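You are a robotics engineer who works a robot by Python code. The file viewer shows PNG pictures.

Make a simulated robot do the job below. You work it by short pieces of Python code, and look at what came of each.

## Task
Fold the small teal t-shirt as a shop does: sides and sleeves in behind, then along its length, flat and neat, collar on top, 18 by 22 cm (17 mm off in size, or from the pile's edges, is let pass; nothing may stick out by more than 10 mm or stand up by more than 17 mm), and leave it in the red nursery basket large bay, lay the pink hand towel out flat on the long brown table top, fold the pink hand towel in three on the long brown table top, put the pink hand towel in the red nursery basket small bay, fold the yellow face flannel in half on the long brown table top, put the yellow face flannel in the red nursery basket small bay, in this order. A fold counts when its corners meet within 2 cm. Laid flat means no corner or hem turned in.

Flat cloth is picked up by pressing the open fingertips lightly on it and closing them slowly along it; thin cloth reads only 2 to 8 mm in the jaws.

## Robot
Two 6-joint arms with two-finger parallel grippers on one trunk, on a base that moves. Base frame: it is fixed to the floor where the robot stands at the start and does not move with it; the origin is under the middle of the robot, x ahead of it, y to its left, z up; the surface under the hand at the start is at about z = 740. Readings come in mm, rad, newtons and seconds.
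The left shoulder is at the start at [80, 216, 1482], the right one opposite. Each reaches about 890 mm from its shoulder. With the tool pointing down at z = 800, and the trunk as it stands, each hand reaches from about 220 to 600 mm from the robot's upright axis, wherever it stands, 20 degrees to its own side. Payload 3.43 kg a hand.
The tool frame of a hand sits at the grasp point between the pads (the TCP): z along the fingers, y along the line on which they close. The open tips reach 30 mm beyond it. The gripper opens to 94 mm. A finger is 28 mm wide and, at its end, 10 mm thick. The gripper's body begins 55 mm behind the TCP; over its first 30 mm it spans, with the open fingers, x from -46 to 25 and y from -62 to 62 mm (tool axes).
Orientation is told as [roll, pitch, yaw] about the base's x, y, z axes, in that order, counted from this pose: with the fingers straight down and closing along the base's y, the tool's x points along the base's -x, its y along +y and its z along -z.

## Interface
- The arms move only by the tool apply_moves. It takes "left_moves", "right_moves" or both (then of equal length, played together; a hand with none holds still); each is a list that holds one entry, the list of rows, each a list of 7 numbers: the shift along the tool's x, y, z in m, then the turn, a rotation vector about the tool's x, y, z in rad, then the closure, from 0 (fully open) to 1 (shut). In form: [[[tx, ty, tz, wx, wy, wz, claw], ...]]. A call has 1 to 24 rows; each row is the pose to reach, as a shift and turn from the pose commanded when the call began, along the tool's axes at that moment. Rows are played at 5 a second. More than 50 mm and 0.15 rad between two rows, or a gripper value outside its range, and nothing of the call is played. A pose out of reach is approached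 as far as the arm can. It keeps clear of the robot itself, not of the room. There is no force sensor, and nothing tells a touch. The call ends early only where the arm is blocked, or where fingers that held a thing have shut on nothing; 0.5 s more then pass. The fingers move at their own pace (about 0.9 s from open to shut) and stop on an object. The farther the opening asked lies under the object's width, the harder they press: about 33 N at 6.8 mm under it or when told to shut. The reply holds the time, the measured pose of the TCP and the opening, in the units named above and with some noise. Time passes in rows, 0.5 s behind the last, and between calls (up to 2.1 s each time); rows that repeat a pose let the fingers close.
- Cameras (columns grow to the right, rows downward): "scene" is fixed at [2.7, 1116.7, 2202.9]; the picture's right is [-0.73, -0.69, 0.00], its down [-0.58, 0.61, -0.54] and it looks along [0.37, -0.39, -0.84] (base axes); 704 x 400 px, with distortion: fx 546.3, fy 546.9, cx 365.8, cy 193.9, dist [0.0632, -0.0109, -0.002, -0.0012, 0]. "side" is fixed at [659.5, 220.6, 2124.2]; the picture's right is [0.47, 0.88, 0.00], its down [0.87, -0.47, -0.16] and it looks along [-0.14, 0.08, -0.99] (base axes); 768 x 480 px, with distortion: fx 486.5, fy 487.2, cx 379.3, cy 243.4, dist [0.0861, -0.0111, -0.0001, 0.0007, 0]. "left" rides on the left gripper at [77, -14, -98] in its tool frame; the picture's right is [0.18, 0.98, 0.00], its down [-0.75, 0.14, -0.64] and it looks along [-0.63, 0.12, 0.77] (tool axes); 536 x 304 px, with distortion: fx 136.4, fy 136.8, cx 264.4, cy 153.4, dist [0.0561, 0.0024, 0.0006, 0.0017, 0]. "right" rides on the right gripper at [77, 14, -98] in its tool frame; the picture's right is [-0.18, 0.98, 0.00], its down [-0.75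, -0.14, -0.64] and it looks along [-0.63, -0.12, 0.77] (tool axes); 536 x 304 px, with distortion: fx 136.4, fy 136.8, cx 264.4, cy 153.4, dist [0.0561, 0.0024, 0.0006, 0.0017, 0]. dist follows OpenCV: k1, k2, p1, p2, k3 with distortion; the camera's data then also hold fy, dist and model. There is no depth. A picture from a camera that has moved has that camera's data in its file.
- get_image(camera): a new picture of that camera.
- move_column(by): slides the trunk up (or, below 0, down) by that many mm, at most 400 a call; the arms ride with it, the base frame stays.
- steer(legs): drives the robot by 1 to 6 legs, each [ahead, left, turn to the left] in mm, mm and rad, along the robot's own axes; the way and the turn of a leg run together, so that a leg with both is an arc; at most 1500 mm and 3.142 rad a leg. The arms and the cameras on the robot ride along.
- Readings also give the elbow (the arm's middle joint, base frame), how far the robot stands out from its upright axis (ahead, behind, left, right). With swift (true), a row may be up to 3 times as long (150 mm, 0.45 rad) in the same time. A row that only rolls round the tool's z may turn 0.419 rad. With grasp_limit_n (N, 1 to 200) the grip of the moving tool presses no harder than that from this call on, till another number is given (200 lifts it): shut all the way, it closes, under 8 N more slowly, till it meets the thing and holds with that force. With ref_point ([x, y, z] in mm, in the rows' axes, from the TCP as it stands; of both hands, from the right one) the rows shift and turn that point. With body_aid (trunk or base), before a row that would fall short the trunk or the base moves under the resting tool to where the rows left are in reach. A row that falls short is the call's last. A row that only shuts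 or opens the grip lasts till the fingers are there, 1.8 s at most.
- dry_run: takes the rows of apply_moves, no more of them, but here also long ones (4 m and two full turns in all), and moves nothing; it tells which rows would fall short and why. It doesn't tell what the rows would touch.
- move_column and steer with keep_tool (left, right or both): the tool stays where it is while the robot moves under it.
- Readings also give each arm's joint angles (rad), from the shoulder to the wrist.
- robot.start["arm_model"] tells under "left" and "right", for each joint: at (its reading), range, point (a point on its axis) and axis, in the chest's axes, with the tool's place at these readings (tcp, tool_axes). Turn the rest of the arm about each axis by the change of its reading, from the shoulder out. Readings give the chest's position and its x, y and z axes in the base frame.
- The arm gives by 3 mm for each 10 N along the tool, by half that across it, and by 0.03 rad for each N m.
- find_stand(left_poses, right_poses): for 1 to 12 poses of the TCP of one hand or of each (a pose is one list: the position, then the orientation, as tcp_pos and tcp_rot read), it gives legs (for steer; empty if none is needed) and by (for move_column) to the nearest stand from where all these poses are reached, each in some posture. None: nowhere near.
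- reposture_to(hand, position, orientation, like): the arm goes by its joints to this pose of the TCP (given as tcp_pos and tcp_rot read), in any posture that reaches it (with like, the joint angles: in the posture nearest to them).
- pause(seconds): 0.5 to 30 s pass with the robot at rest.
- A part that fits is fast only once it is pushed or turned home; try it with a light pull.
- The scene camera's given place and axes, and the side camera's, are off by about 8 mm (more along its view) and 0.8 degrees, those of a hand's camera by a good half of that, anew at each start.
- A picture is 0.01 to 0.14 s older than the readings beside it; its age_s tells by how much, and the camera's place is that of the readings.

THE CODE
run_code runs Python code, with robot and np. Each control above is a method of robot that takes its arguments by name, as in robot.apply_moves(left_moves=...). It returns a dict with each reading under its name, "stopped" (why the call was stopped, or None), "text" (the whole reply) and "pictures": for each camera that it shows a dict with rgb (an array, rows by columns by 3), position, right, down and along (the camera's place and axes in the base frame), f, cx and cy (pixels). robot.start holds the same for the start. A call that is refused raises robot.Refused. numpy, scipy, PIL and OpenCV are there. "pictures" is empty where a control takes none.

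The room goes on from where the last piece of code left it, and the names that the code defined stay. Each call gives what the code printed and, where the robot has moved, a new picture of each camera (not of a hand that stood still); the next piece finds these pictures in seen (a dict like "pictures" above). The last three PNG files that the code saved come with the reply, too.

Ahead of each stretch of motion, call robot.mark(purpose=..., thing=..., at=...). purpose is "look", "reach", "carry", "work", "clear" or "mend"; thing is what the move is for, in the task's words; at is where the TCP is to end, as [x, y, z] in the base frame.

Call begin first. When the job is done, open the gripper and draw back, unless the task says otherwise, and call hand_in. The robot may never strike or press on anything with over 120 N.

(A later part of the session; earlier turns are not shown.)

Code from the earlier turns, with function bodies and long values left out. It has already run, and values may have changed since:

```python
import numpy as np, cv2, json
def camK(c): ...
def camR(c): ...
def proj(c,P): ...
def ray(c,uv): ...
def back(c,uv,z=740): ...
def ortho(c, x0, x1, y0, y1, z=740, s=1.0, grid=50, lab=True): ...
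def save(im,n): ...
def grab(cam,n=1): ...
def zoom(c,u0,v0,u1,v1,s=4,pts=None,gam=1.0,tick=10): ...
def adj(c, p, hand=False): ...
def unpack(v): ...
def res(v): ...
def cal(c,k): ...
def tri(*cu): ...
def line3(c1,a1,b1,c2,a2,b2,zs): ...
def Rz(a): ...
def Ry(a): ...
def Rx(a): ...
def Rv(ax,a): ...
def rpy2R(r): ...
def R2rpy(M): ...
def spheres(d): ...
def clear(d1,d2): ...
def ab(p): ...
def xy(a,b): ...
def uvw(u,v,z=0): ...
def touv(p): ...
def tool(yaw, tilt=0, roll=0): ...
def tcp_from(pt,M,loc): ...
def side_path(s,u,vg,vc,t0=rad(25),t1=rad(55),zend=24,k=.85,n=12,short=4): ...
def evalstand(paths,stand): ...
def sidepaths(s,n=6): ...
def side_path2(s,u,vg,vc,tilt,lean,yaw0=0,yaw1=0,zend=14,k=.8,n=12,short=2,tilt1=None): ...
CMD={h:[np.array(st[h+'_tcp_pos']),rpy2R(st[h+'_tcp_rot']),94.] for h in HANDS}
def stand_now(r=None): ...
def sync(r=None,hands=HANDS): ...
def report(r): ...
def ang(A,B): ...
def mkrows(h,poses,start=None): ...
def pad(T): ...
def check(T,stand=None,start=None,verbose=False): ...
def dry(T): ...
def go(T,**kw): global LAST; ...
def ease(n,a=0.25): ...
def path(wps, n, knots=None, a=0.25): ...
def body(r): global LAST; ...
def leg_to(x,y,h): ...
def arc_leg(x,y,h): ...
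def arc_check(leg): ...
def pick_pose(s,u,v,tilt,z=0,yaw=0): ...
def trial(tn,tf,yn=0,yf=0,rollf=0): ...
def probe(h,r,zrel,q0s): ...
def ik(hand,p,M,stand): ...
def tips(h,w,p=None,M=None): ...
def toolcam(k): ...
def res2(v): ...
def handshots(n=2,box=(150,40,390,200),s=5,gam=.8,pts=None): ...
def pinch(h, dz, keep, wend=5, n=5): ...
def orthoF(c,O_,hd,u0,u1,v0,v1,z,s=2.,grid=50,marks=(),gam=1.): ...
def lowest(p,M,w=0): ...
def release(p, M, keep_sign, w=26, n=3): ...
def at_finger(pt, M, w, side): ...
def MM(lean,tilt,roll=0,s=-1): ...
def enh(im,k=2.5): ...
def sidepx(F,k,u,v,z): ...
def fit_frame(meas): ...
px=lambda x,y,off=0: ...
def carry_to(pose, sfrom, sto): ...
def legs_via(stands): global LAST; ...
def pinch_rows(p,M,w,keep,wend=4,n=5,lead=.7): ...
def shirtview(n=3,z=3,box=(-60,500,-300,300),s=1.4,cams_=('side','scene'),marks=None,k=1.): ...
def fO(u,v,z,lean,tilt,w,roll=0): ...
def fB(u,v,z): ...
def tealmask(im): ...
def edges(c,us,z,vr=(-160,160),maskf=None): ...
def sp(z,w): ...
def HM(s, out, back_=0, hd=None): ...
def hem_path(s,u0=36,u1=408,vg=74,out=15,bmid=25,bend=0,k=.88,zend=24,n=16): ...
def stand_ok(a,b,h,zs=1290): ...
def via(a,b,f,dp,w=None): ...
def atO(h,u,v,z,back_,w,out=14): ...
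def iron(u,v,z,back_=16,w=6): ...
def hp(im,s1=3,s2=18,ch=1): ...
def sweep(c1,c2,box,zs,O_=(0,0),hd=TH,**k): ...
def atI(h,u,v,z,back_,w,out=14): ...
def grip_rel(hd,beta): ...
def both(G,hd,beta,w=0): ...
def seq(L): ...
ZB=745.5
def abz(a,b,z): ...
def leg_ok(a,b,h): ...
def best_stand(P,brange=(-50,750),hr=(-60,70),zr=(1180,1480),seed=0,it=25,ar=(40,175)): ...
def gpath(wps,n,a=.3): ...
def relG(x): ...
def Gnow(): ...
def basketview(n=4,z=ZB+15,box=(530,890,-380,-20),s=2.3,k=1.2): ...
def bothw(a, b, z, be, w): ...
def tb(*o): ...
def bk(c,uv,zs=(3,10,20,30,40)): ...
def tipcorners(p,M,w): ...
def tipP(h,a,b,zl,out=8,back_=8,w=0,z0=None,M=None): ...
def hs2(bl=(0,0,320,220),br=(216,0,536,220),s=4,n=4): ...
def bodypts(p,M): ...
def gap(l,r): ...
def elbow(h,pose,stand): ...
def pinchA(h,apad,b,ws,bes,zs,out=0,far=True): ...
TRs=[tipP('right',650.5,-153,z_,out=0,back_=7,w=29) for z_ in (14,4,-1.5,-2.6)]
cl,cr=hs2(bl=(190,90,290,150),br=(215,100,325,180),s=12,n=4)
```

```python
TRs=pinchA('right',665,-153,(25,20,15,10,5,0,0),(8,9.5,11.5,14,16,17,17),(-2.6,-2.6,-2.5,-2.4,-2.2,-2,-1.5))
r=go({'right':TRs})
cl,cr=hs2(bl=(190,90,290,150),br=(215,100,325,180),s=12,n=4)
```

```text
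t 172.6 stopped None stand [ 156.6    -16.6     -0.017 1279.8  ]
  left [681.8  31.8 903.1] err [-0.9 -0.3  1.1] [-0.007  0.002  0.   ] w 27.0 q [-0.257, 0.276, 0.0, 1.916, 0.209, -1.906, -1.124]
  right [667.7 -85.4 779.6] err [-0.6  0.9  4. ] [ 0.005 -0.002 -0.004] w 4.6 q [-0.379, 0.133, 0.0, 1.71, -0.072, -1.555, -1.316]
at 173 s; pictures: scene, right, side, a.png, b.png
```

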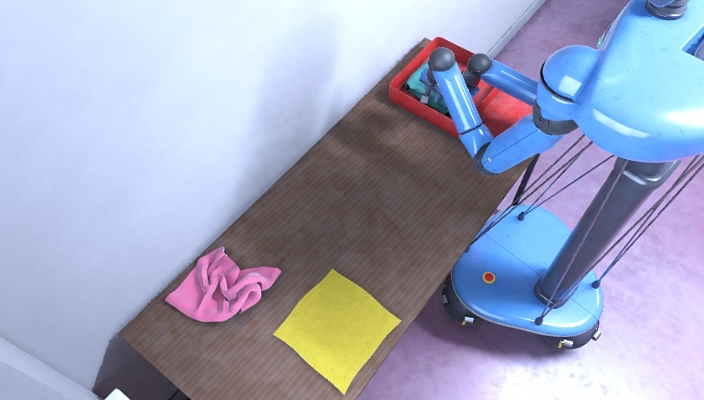

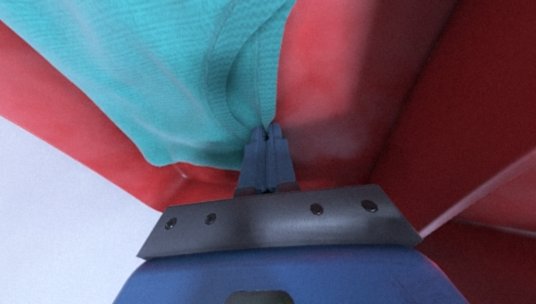

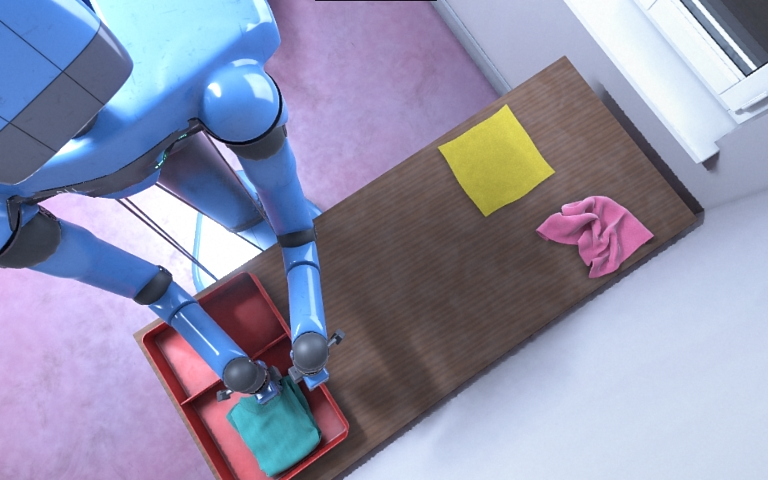

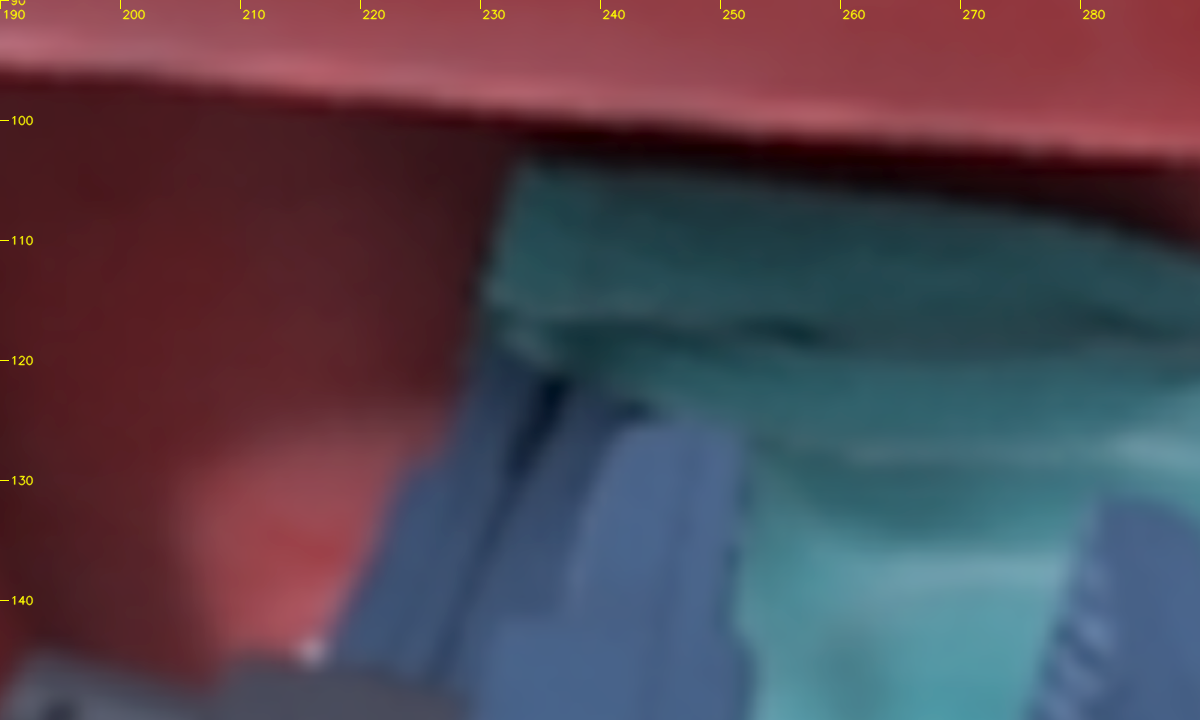

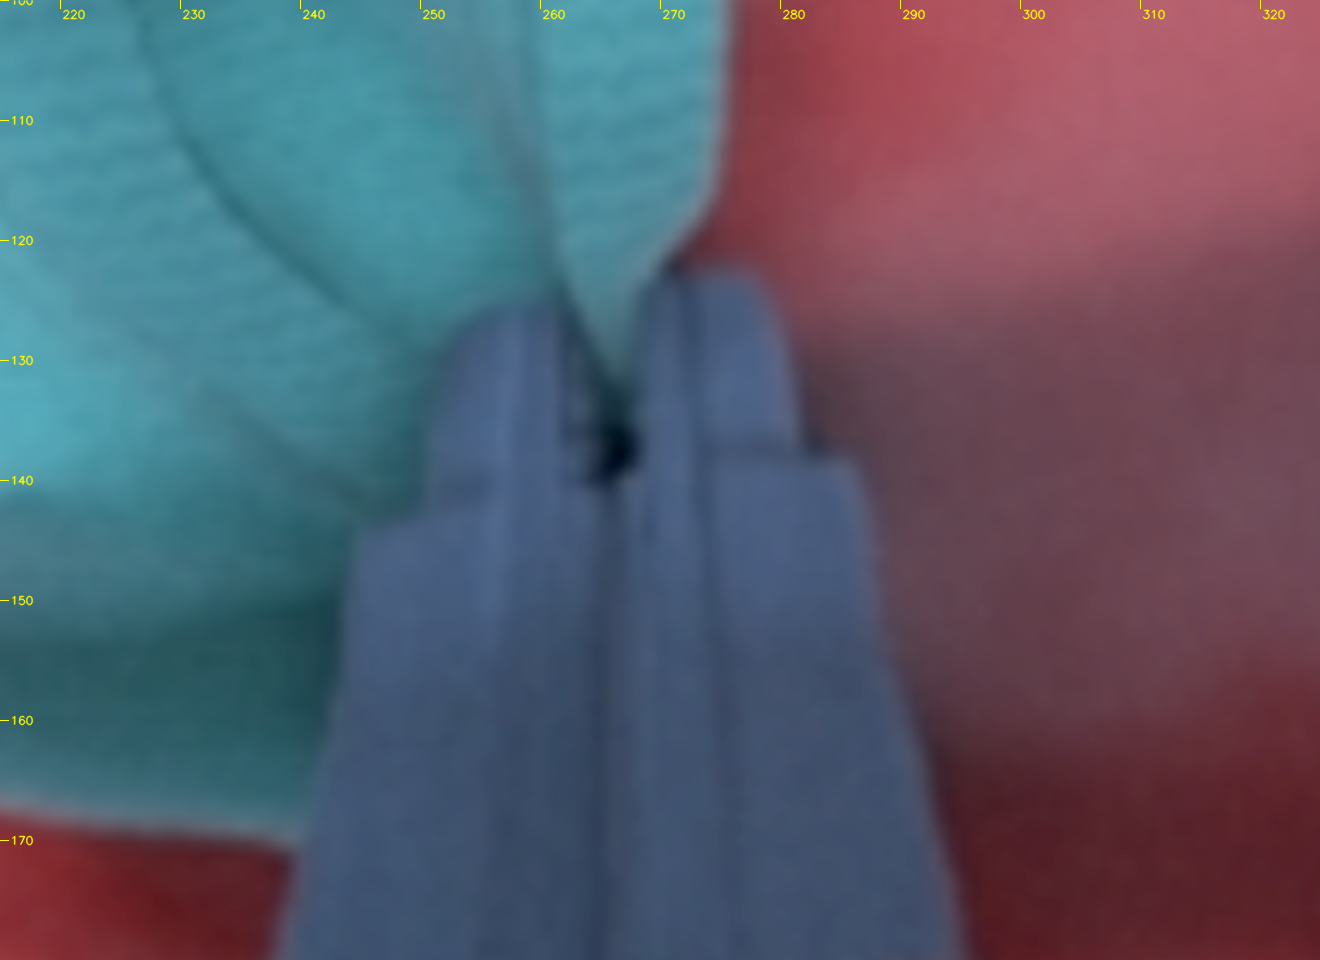

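```python
TRs=[tipP('right',665,-154,6,out=1,back_=16),tipP('right',665,-157,17,out=3,back_=14),tipP('right',666,-162,29,out=6,back_=12),tipP('right',667,-168,38,out=9,back_=10)]
robot.mark(purpose='mend',thing='small teal t-shirt',at=[float(x) for x in TRs[-1][0]])
r=go({'right':TRs})
cl,cr=hs2(bl=(190,90,330,170),br=(150,40,350,190),s=10,n=6)
save(zoom(cr,150,40,350,190,7,gam=0.8),'b.png')
cc=cal(grab('scene',6),'scene');cs=cal(grab('side',6),'side'); save(np.hstack([zoom(cc,400,50,490,130,10,gam=0.7),zoom(cs,230,360,320,440,10,gam=0.7)]),'c.png')
```

```text
t 173.9 stopped None stand [ 158.     -17.      -0.017 1279.7  ]
  left [682.8  31.6 902.6] err [ 0.1 -0.5  0.6] [-0.005  0.004 -0.   ] w 27.0 q [-0.257, 0.278, 0.0, 1.916, 0.209, -1.906, -1.124]
  right [ 676.1 -105.3  818.1] err [ 0.2 -0.   1.5] [ 0.002  0.002 -0.001] w 1.9 q [-0.239, 0.213, 0.0, 1.742, 0.141, -1.763, -1.422]
at 174 s; pictures: scene, right, side, a.png, b.png, c.png
```

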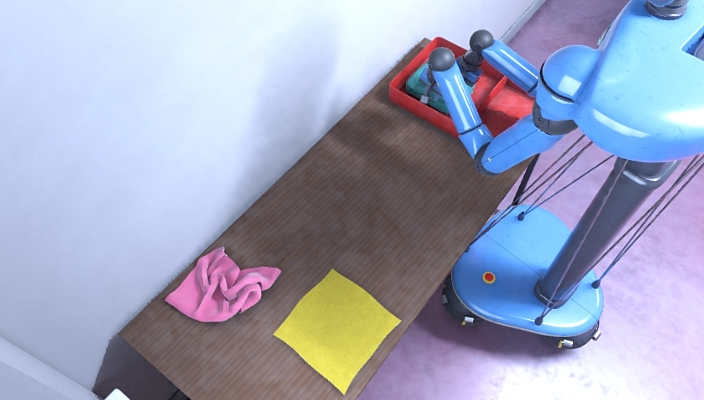

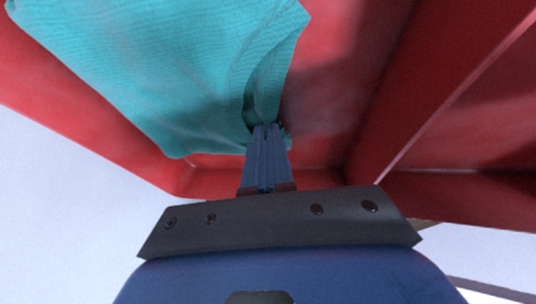

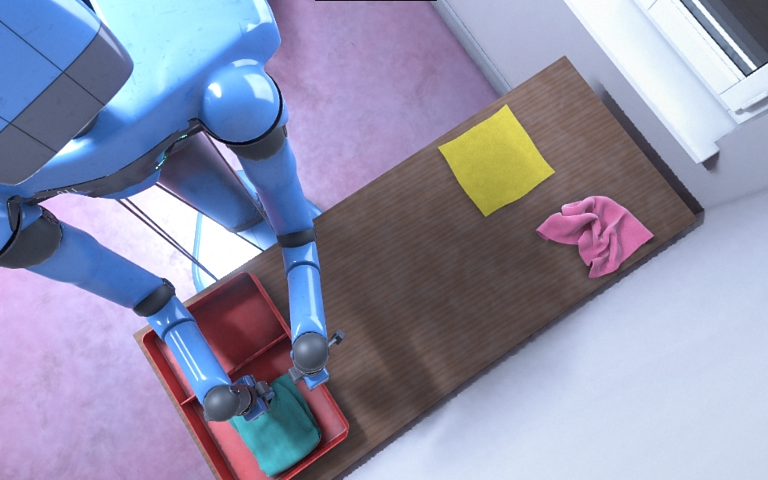

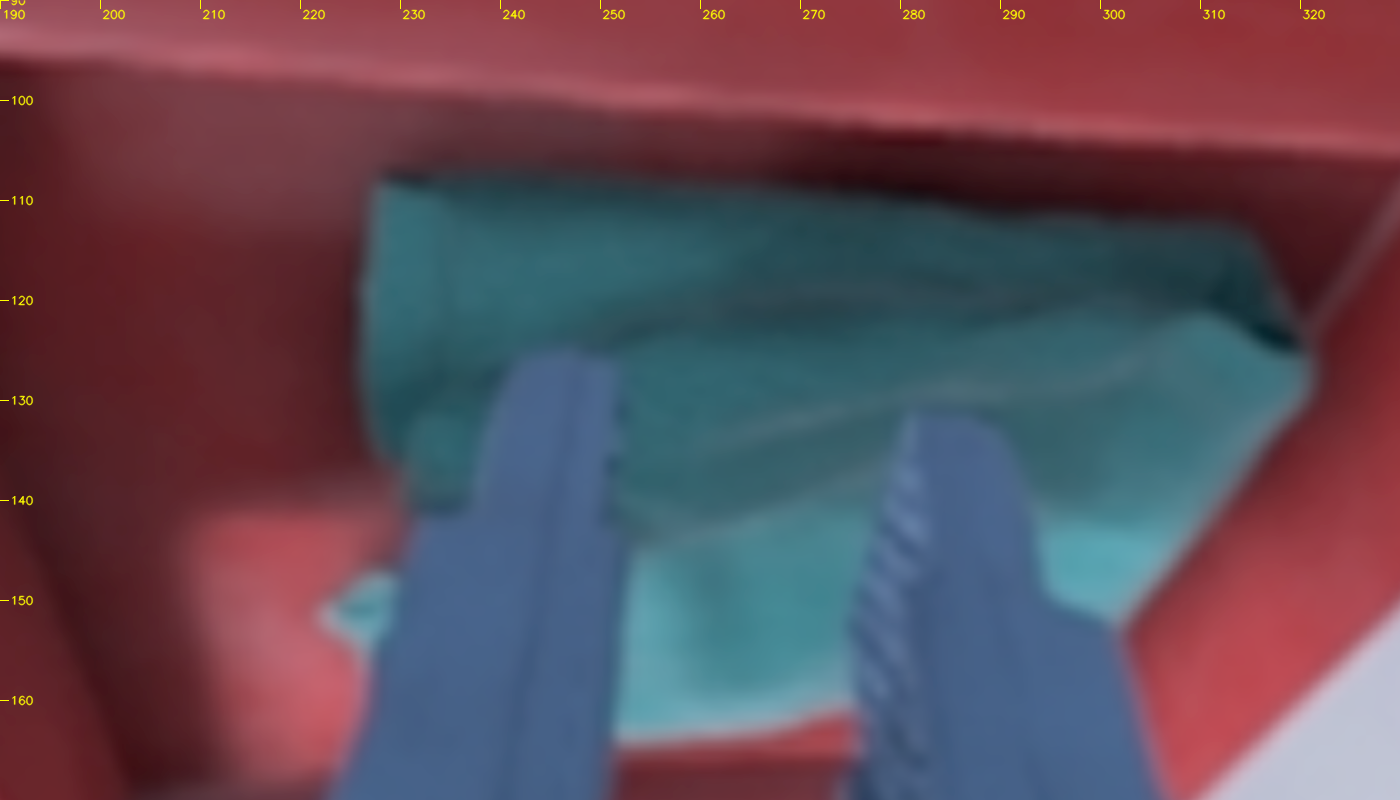

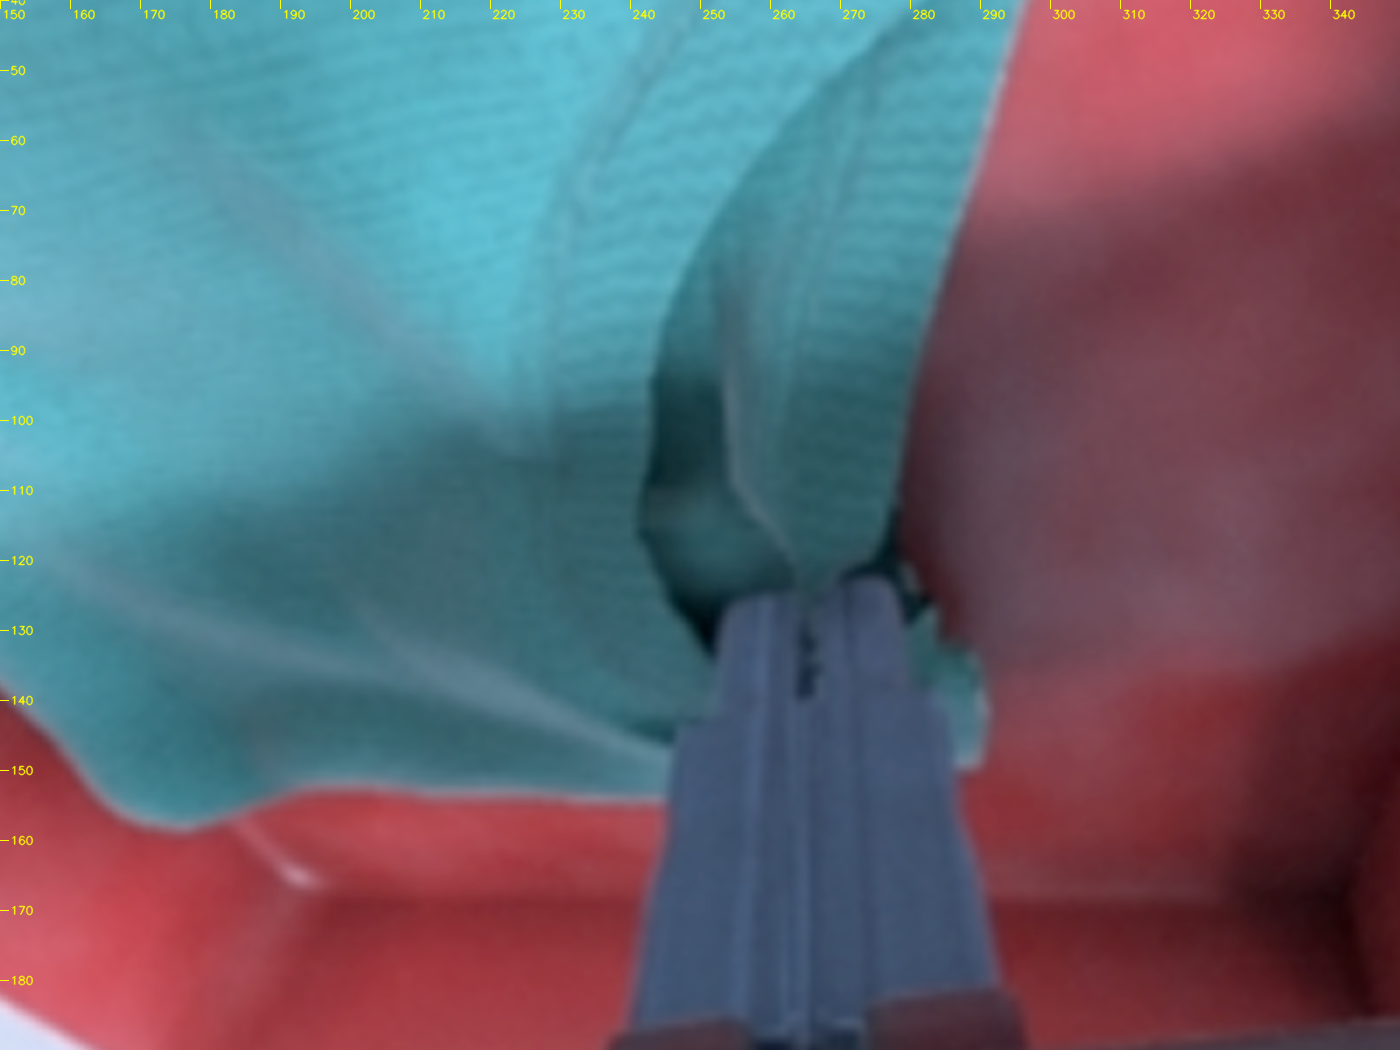

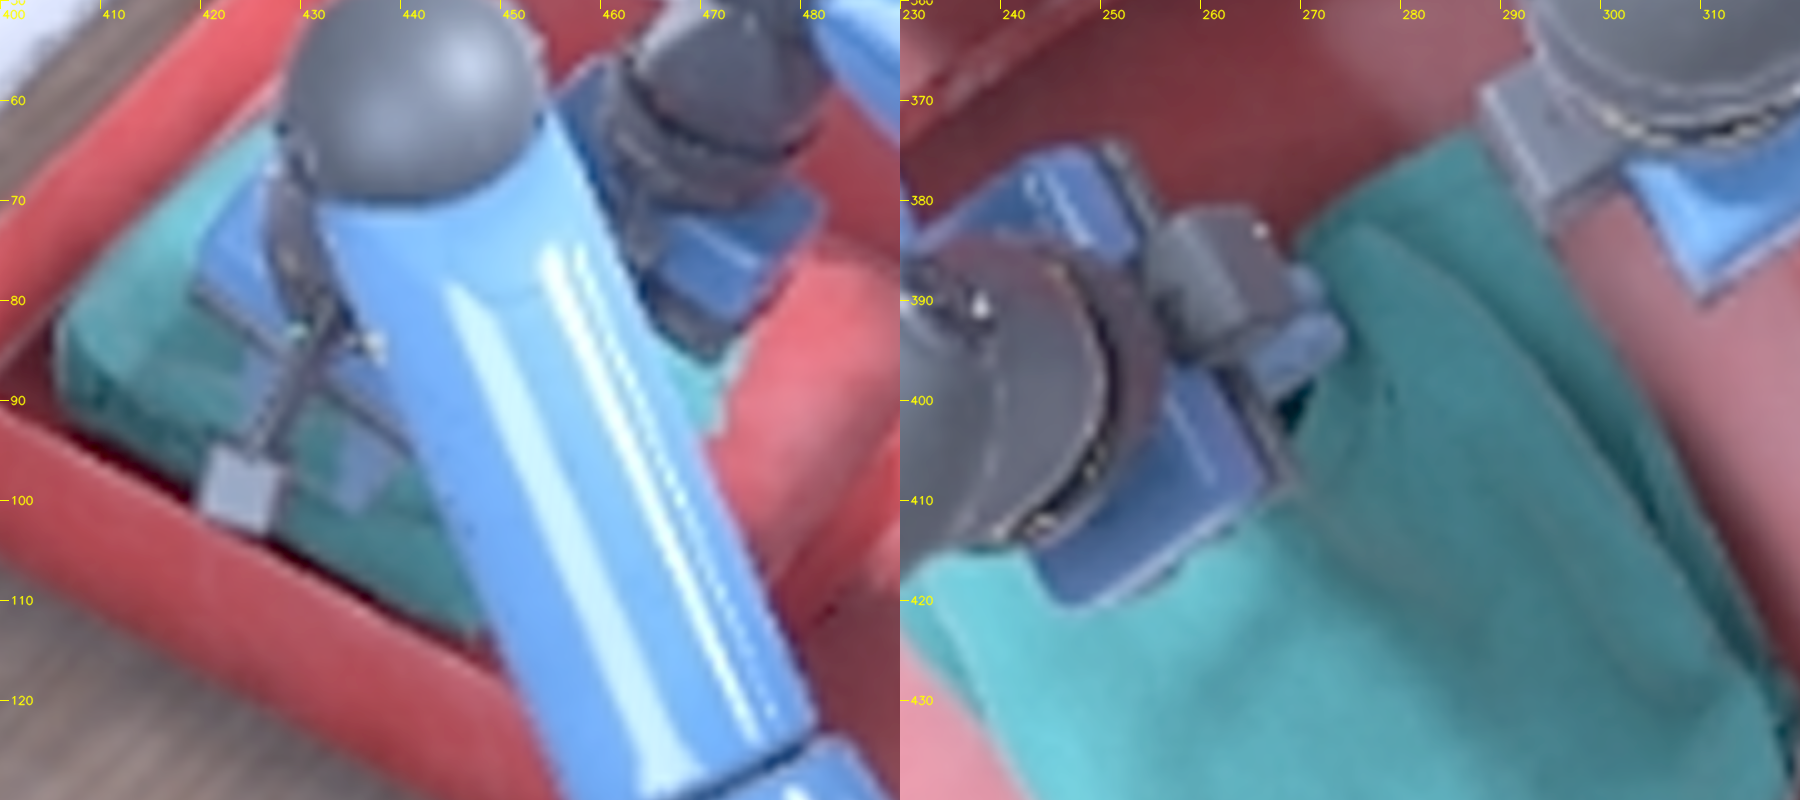

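```python
print(tb((cs,(287.5,373)),(cl,(227.5,108))))
print(tb((cs,(287.5,373)),(cl,(227,113))))
for u in ((226.3,120),(226,125),(226.5,130),(228,135),(230,138)):
  for s_ in ((282,375.3),(278,377.5),(274,379.5),(269.5,383.5)):
    t_=tb((cs,s_),(cl,u))
    if max(t_[2])<0.7: print(u,s_,t_)
for uv in [(290,150),(291,140),(289,134),(284,132),(281,122)]: print('r',uv,bk(cr,uv,(3,12,20,30,40)))
save(zoom(cr,255,100,315,165,16,gam=0.55),'b.png')
save(zoom(cl,205,95,265,165,14,gam=0.6),'a.png')
```

```text
(array([ 647.8, -105.9]), np.float64(8.8), [np.float64(0.1), np.float64(0.2)])
(array([ 647.7, -102.8]), np.float64(25.6), [np.float64(0.3), np.float64(0.5)])
(226.3, 120) (282, 375.3) (array([ 645.1, -117.8]), np.float64(26.6), [np.float64(0.1), np.float64(0.1)])
(226.3, 120) (278, 377.5) (array([ 643.9, -132.7]), np.float64(10.8), [np.float64(0.1), np.float64(0.1)])
(226.3, 120) (274, 379.5) (array([ 642.4, -147.6]), np.float64(-4.9), [np.float64(0.3), np.float64(0.4)])
(226.3, 120) (269.5, 383.5) (array([ 642.5, -167.8]), np.float64(-26.2), [np.float64(0.2), np.float64(0.2)])
(226, 125) (282, 375.3) (array([ 645.2, -114.7]), np.float64(41.9), [np.float64(0.2), np.float64(0.3)])
(226, 125) (278, 377.5) (array([ 644. , -129.2]), np.float64(27.6), [np.float64(0.0), np.float64(0.1)])
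(226, 125) (274, 379.5) (array([ 642.5, -143.7]), np.float64(13.3), [np.float64(0.2), np.float64(0.2)])
(226, 125) (269.5, 383.5) (array([ 642.6, -163.2]), np.float64(-5.9), [np.float64(0.3), np.float64(0.4)])
(226.5, 130) (282, 375.3) (array([ 645.9, -112. ]), np.float64(55.9), [np.float64(0.0), np.float64(0.1)])
(226.5, 130) (278, 377.5) (array([ 644.8, -126.1]), np.float64(42.8), [np.float64(0.1), np.float64(0.2)])
(226.5, 130) (274, 379.5) (array([ 643.4, -140.2]), np.float64(29.9), [np.float64(0.3), np.float64(0.5)])
(226.5, 130) (269.5, 383.5) (array([ 643.6, -159.1]), np.float64(12.4), [np.float64(0.2), np.float64(0.2)])
(228, 135) (269.5, 383.5) (array([ 645.4, -155.4]), np.float64(29.2), [np.float64(0.4), np.float64(0.5)])
r (290, 150) [(3, ([648, -97],)), (12, ([647, -108],)), (20, ([646, -117],)), (30, ([645, -128],)), (40, ([645, -139],))]
r (291, 140) [(3, ([645, -119],)), (12, ([645, -128],)), (20, ([644, -136],)), (30, ([643, -146],)), (40, ([643, -156],))]
r (289, 134) [(3, ([647, -131],)), (12, ([647, -139],)), (20, ([646, -147],)), (30, ([645, -156],)), (40, ([644, -165],))]
r (284, 132) [(3, ([654, -135],)), (12, ([653, -143],)), (20, ([652, -150],)), (30, ([651, -159],)), (40, ([649, -168],))]
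r (281, 122) [(3, ([657, -153],)), (12, ([655, -159],)), (20, ([654, -166],)), (30, ([653, -173],)), (40, ([651, -181],))]
at 174 s; pictures: b.png, a.png
```

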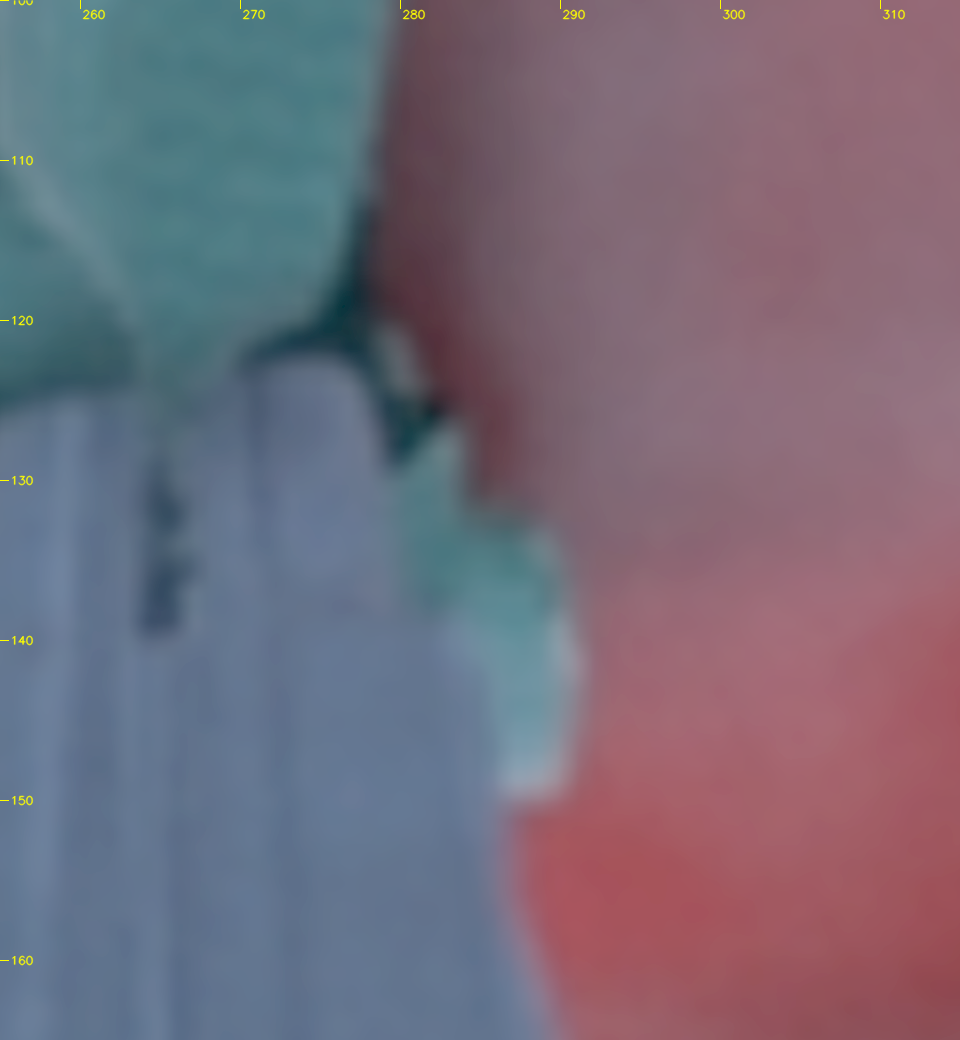

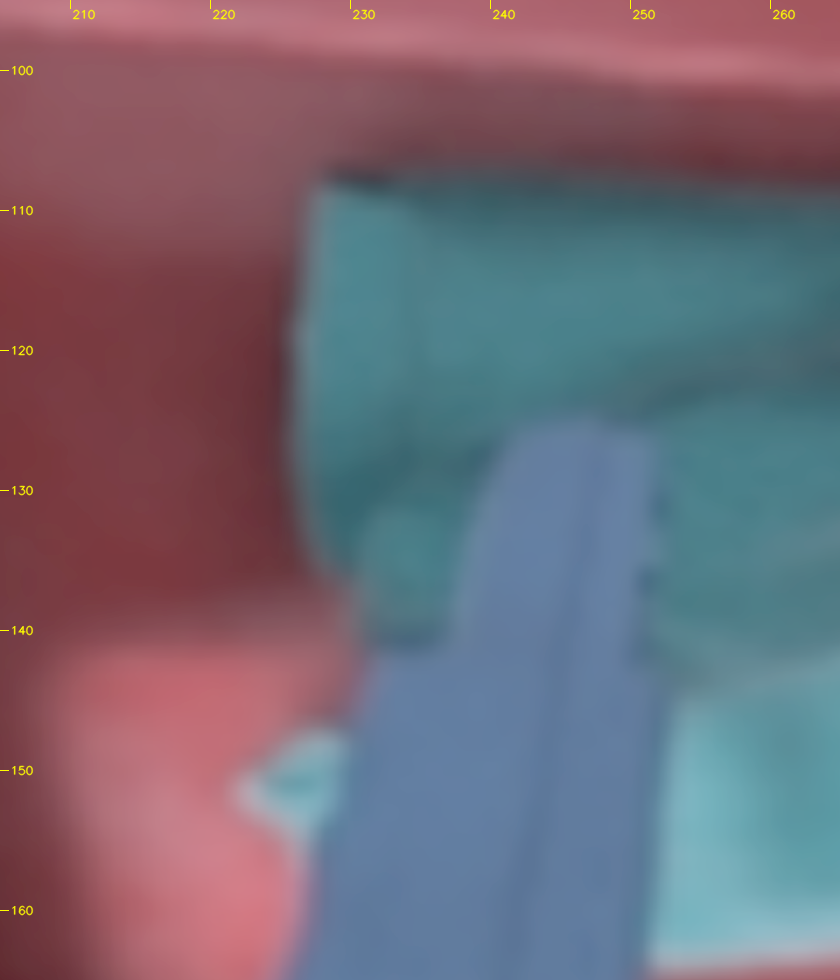

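```python
TRs=path([tuple(CMD['right']),tipP('right',675,-186,53,out=14,back_=9),tipP('right',686,-208,60,out=20,back_=8)],5)
TLs=path([tuple(CMD['left']),tipP('left',650,-62,105,out=14,back_=10,w=44)],5)
T={'left':TLs,'right':TRs}
check(T); print([gap(l,r_) for l,r_ in zip(TLs,TRs)])
robot.mark(purpose='mend',thing='small teal t-shirt',at=[float(x) for x in TRs[-1][0]])
r=go(T)
cl,cr=hs2(bl=(215,95,355,180),br=(150,40,350,190),s=10,n=6)
save(zoom(cr,170,40,350,190,8,gam=0.7),'b.png')
cc=cal(grab('scene',6),'scene');cs=cal(grab('side',6),'side'); save(np.hstack([zoom(cc,400,50,490,130,10,gam=0.7),zoom(cs,235,360,325,440,10,gam=0.7)]),'c.png')
```

```text
rows 5 margin {'left': 0.1, 'right': 0.18} clear 66 step 13.7 0.045
[88, 97, 105, 113, 118]
t 175.7 stopped None stand [ 157.7    -16.8     -0.017 1279.7  ]
  left [646.8   9.5 888.9] err [-0.4 -0.9  0.8] [-0.005 -0.001  0.003] w 44.0 q [-0.351, 0.208, 0.0, 1.974, 0.154, -1.909, -1.049]
  right [ 699.8 -148.3  841.1] err [-0.8  0.3  1.6] [ 0.002 -0.001  0.003] w 1.9 q [-0.045, 0.291, 0.0, 1.677, 0.374, -1.836, -1.548]
at 176 s; pictures: scene, right, left, side, a.png, b.png, c.png
```

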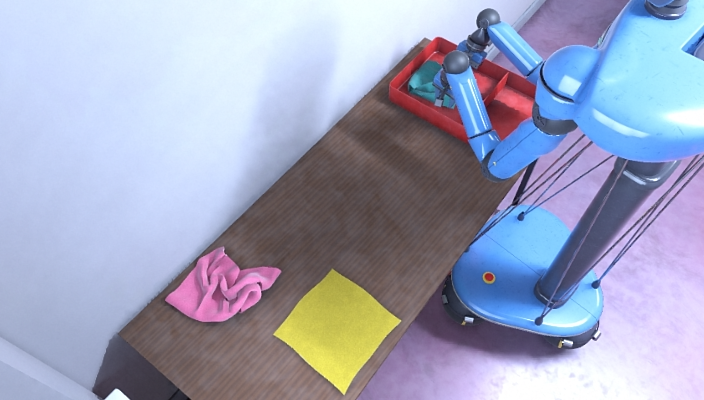

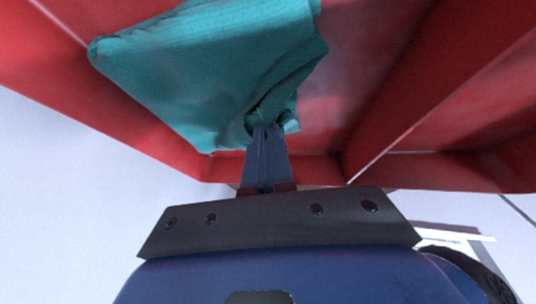

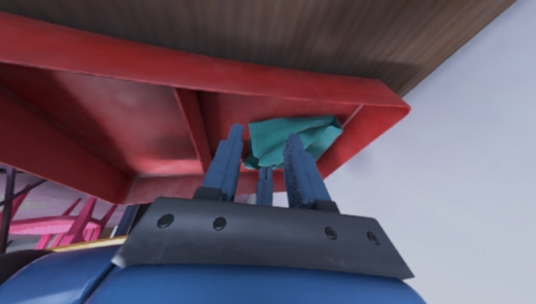

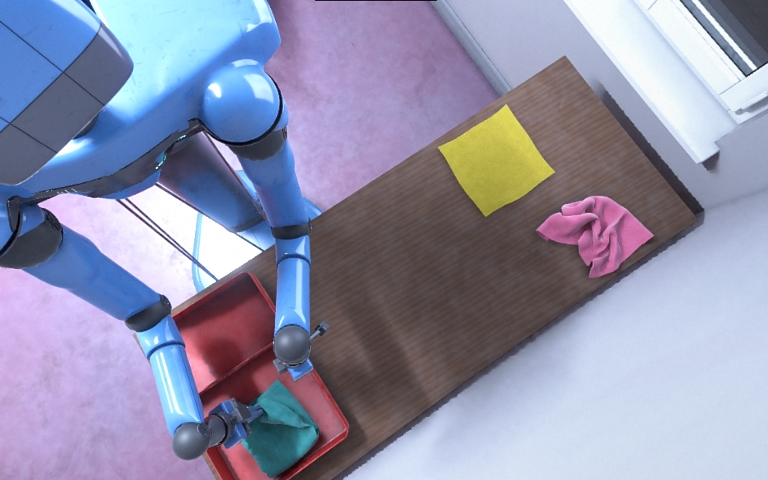

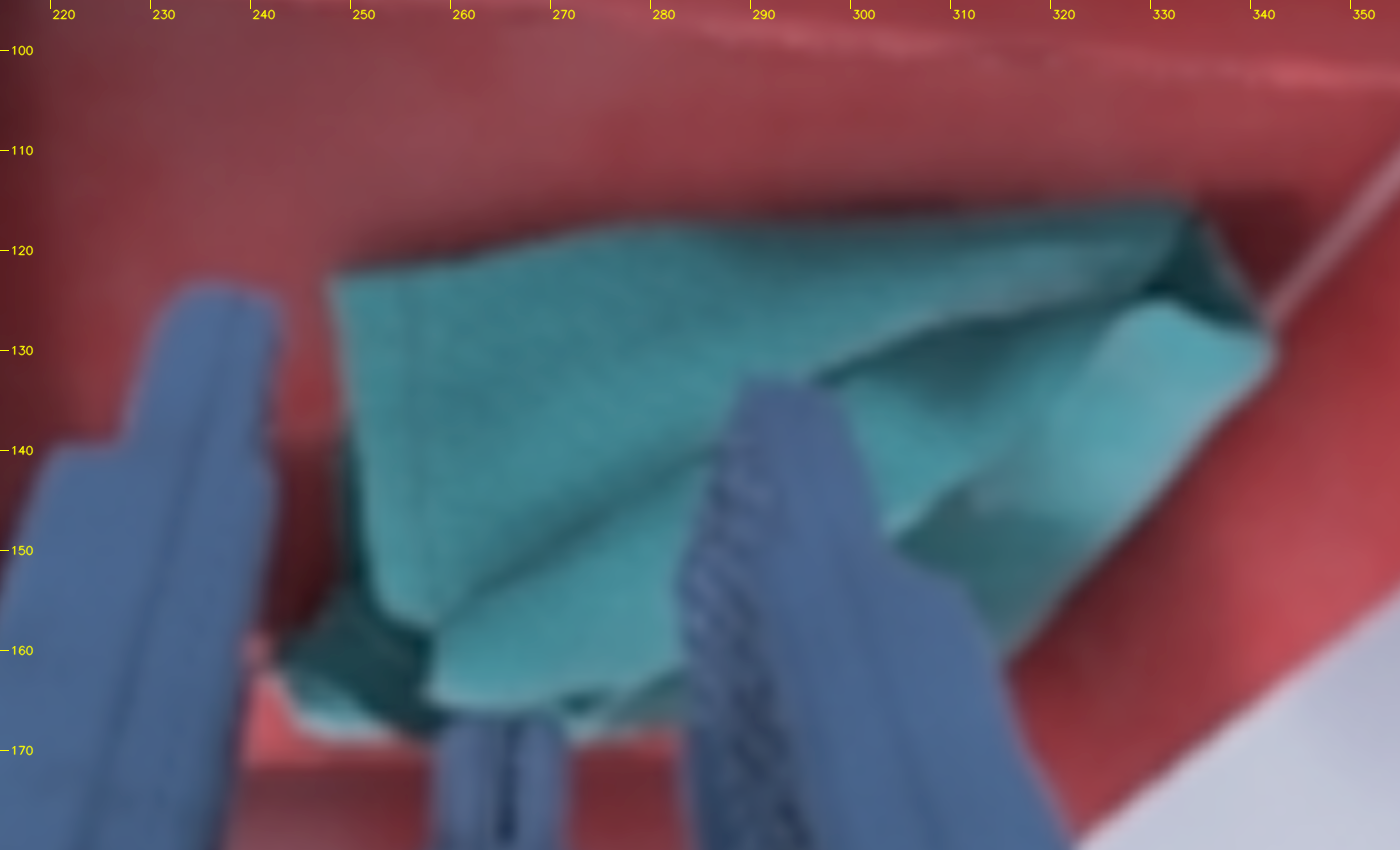

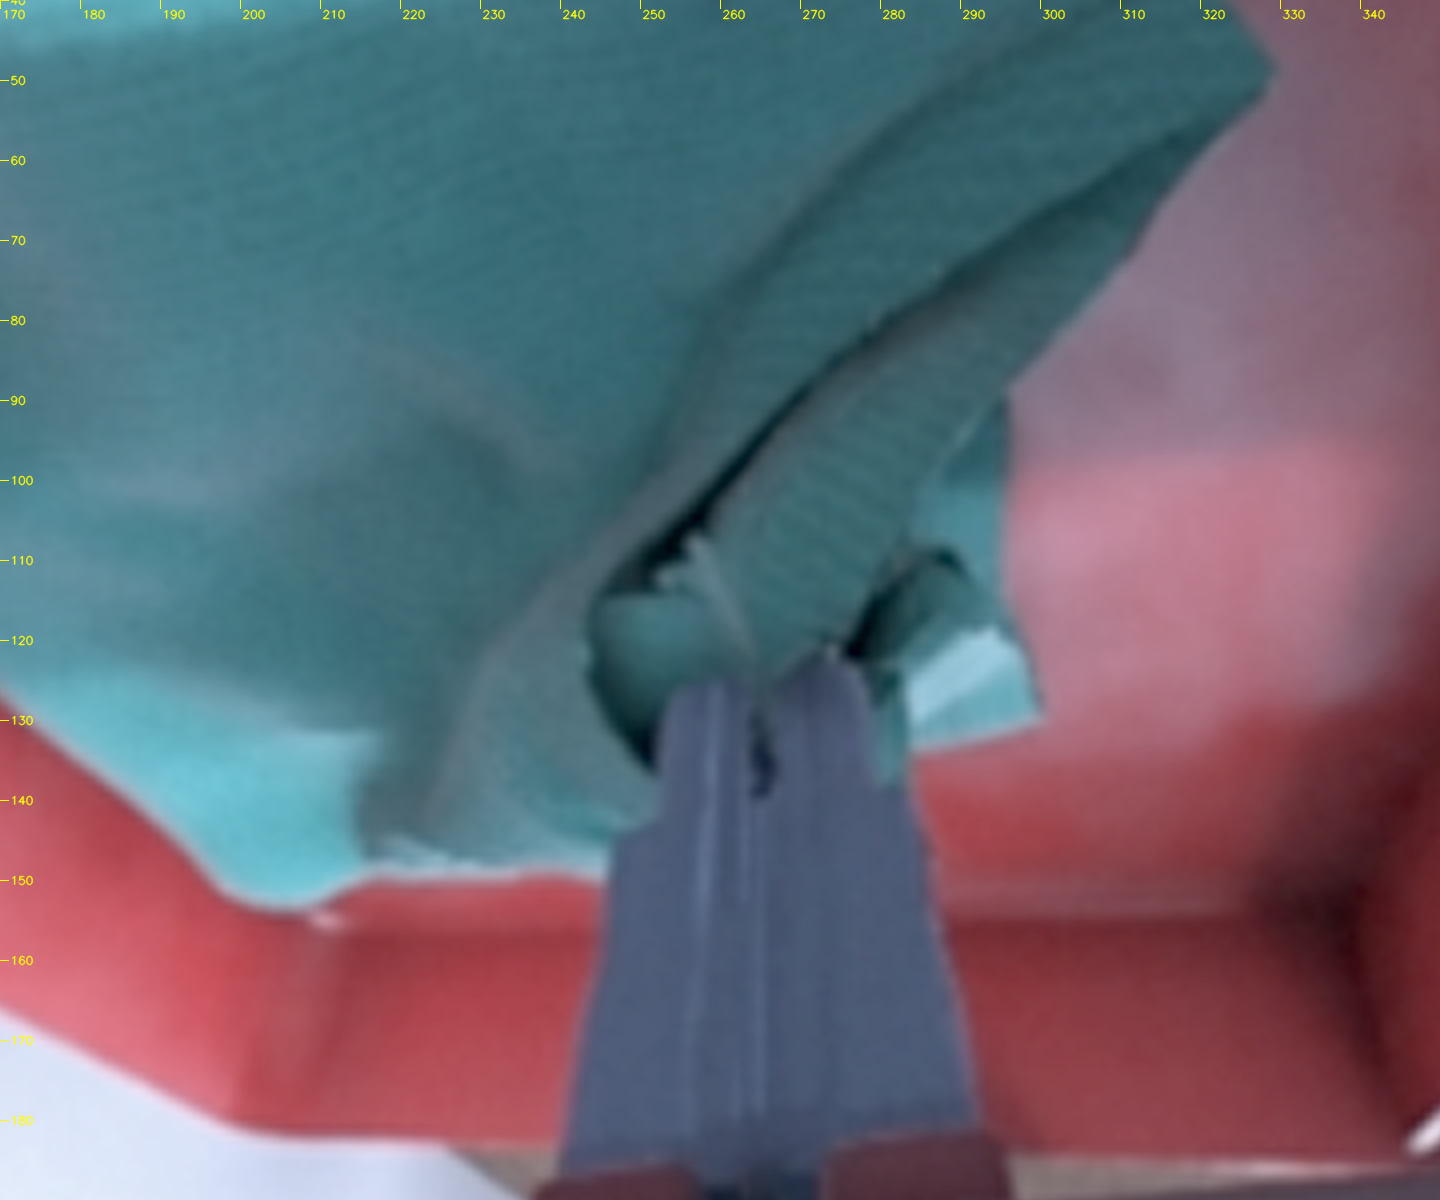

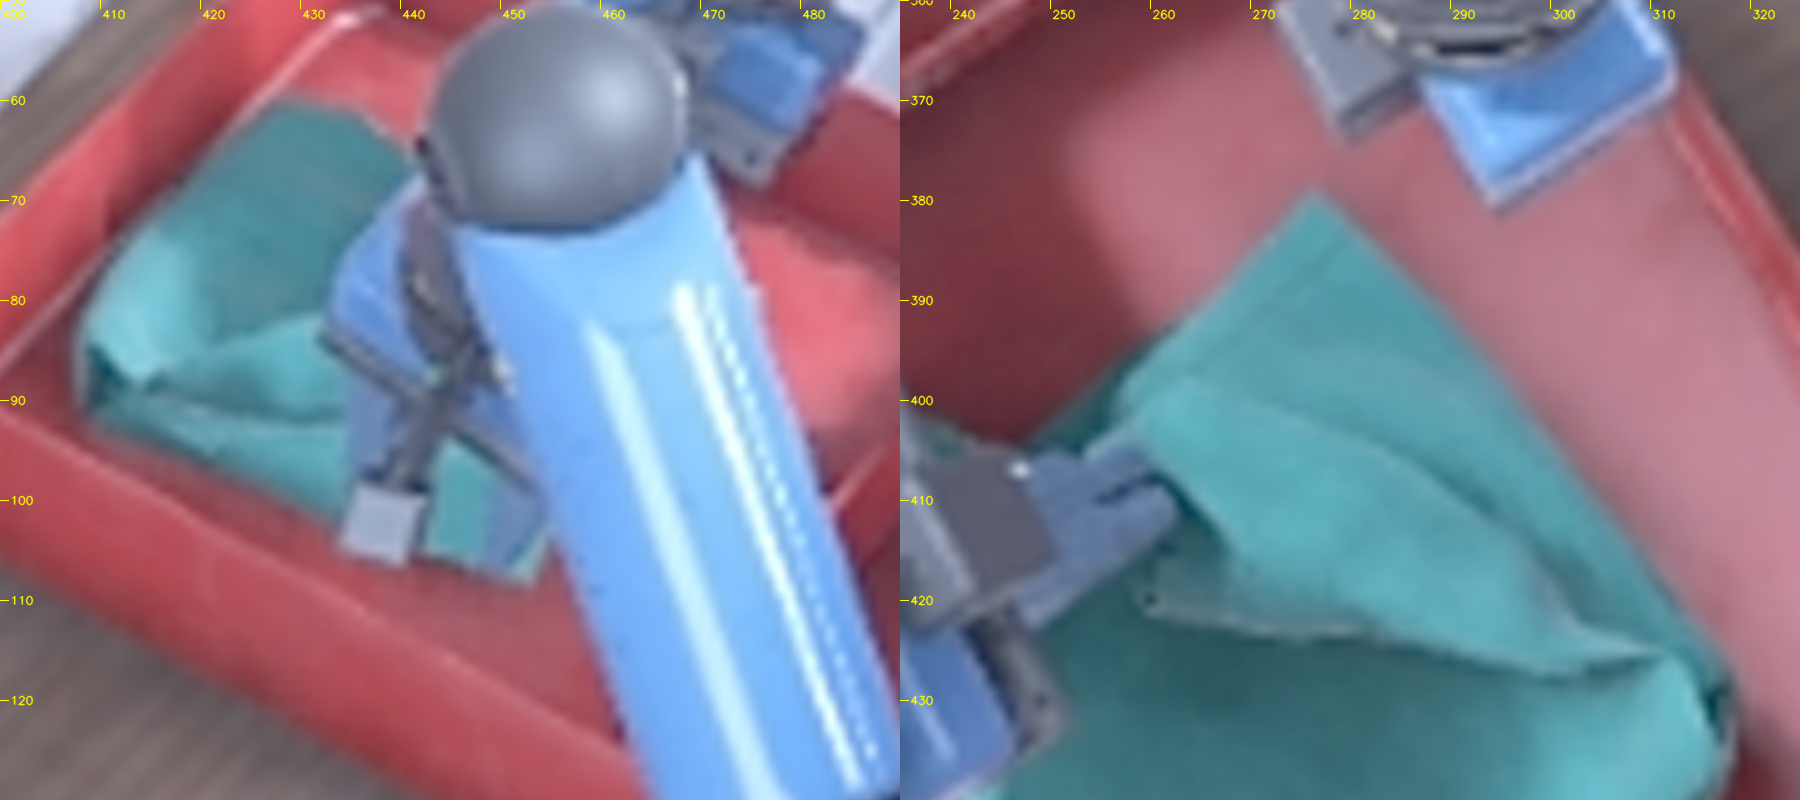

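```python
print('hem corner',tb((cs,(276.5,379)),(cl,(248,122.5)),(cr,(300.3,130))))
print('flap bend',tb((cs,(256.3,400)),(cl,(253,156))), tb((cs,(256.3,400)),(cl,(253,156)),(cr,(293,119))),tb((cs,(256.3,400)),(cl,(253,156)),(cr,(288,109))))
print('shoulder',tb((cs,(262,398)),(cl,(257.5,164))))
print('R tip',tb((cl,(241.5,161.5)),(cr,(329.5,49))))
for uv in [(262,121),(280,117),(300,117),(320,116),(334,115.5)]: print('Lb',uv,bk(cl,uv,(0,4,8)))
for uv in [(296,90),(295.5,105),(297,119)]: print('hem',uv,bk(cr,uv,(0,4,8)))
basketview(4,ZB+10)
save(zoom(cr,60,0,350,170,5,gam=0.8),'b.png')
```

```text
hem corner (array([ 645.3, -138.3]), np.float64(7.7), [np.float64(0.3), np.float64(0.3), np.float64(0.2)])
flap bend (array([ 660.3, -202.1]), np.float64(41.3), [np.float64(0.1), np.float64(0.1)]) (array([ 659.6, -201.7]), np.float64(41.8), [np.float64(0.4), np.float64(0.2), np.float64(1.3)]) (array([ 661.7, -207.2]), np.float64(34.5), [np.float64(1.5), np.float64(1.3), np.float64(2.5)])
shoulder (array([ 664.2, -179.1]), np.float64(75.1), [np.float64(0.3), np.float64(0.4)])
R tip (array([ 634.5, -256. ]), np.float64(22.4), [np.float64(1.7), np.float64(6.2)])
Lb (262, 121) [(0, ([674, -139],)), (4, ([673, -135],)), (8, ([672, -132],))]
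Lb (280, 117) [(0, ([708, -126],)), (4, ([707, -123],)), (8, ([705, -120],))]
Lb (300, 117) [(0, ([750, -123],)), (4, ([747, -120],)), (8, ([745, -117],))]
Lb (320, 116) [(0, ([792, -118],)), (4, ([788, -115],)), (8, ([785, -112],))]
Lb (334, 115.5) [(0, ([822, -115],)), (4, ([818, -112],)), (8, ([814, -109],))]
hem (296, 90) [(0, ([654, -207],)), (4, ([654, -210],)), (8, ([654, -213],))]
hem (295.5, 105) [(0, ([654, -184],)), (4, ([654, -187],)), (8, ([654, -191],))]
hem (297, 119) [(0, ([651, -156],)), (4, ([651, -160],)), (8, ([652, -165],))]
at 176 s; pictures: c.png, b.png
```

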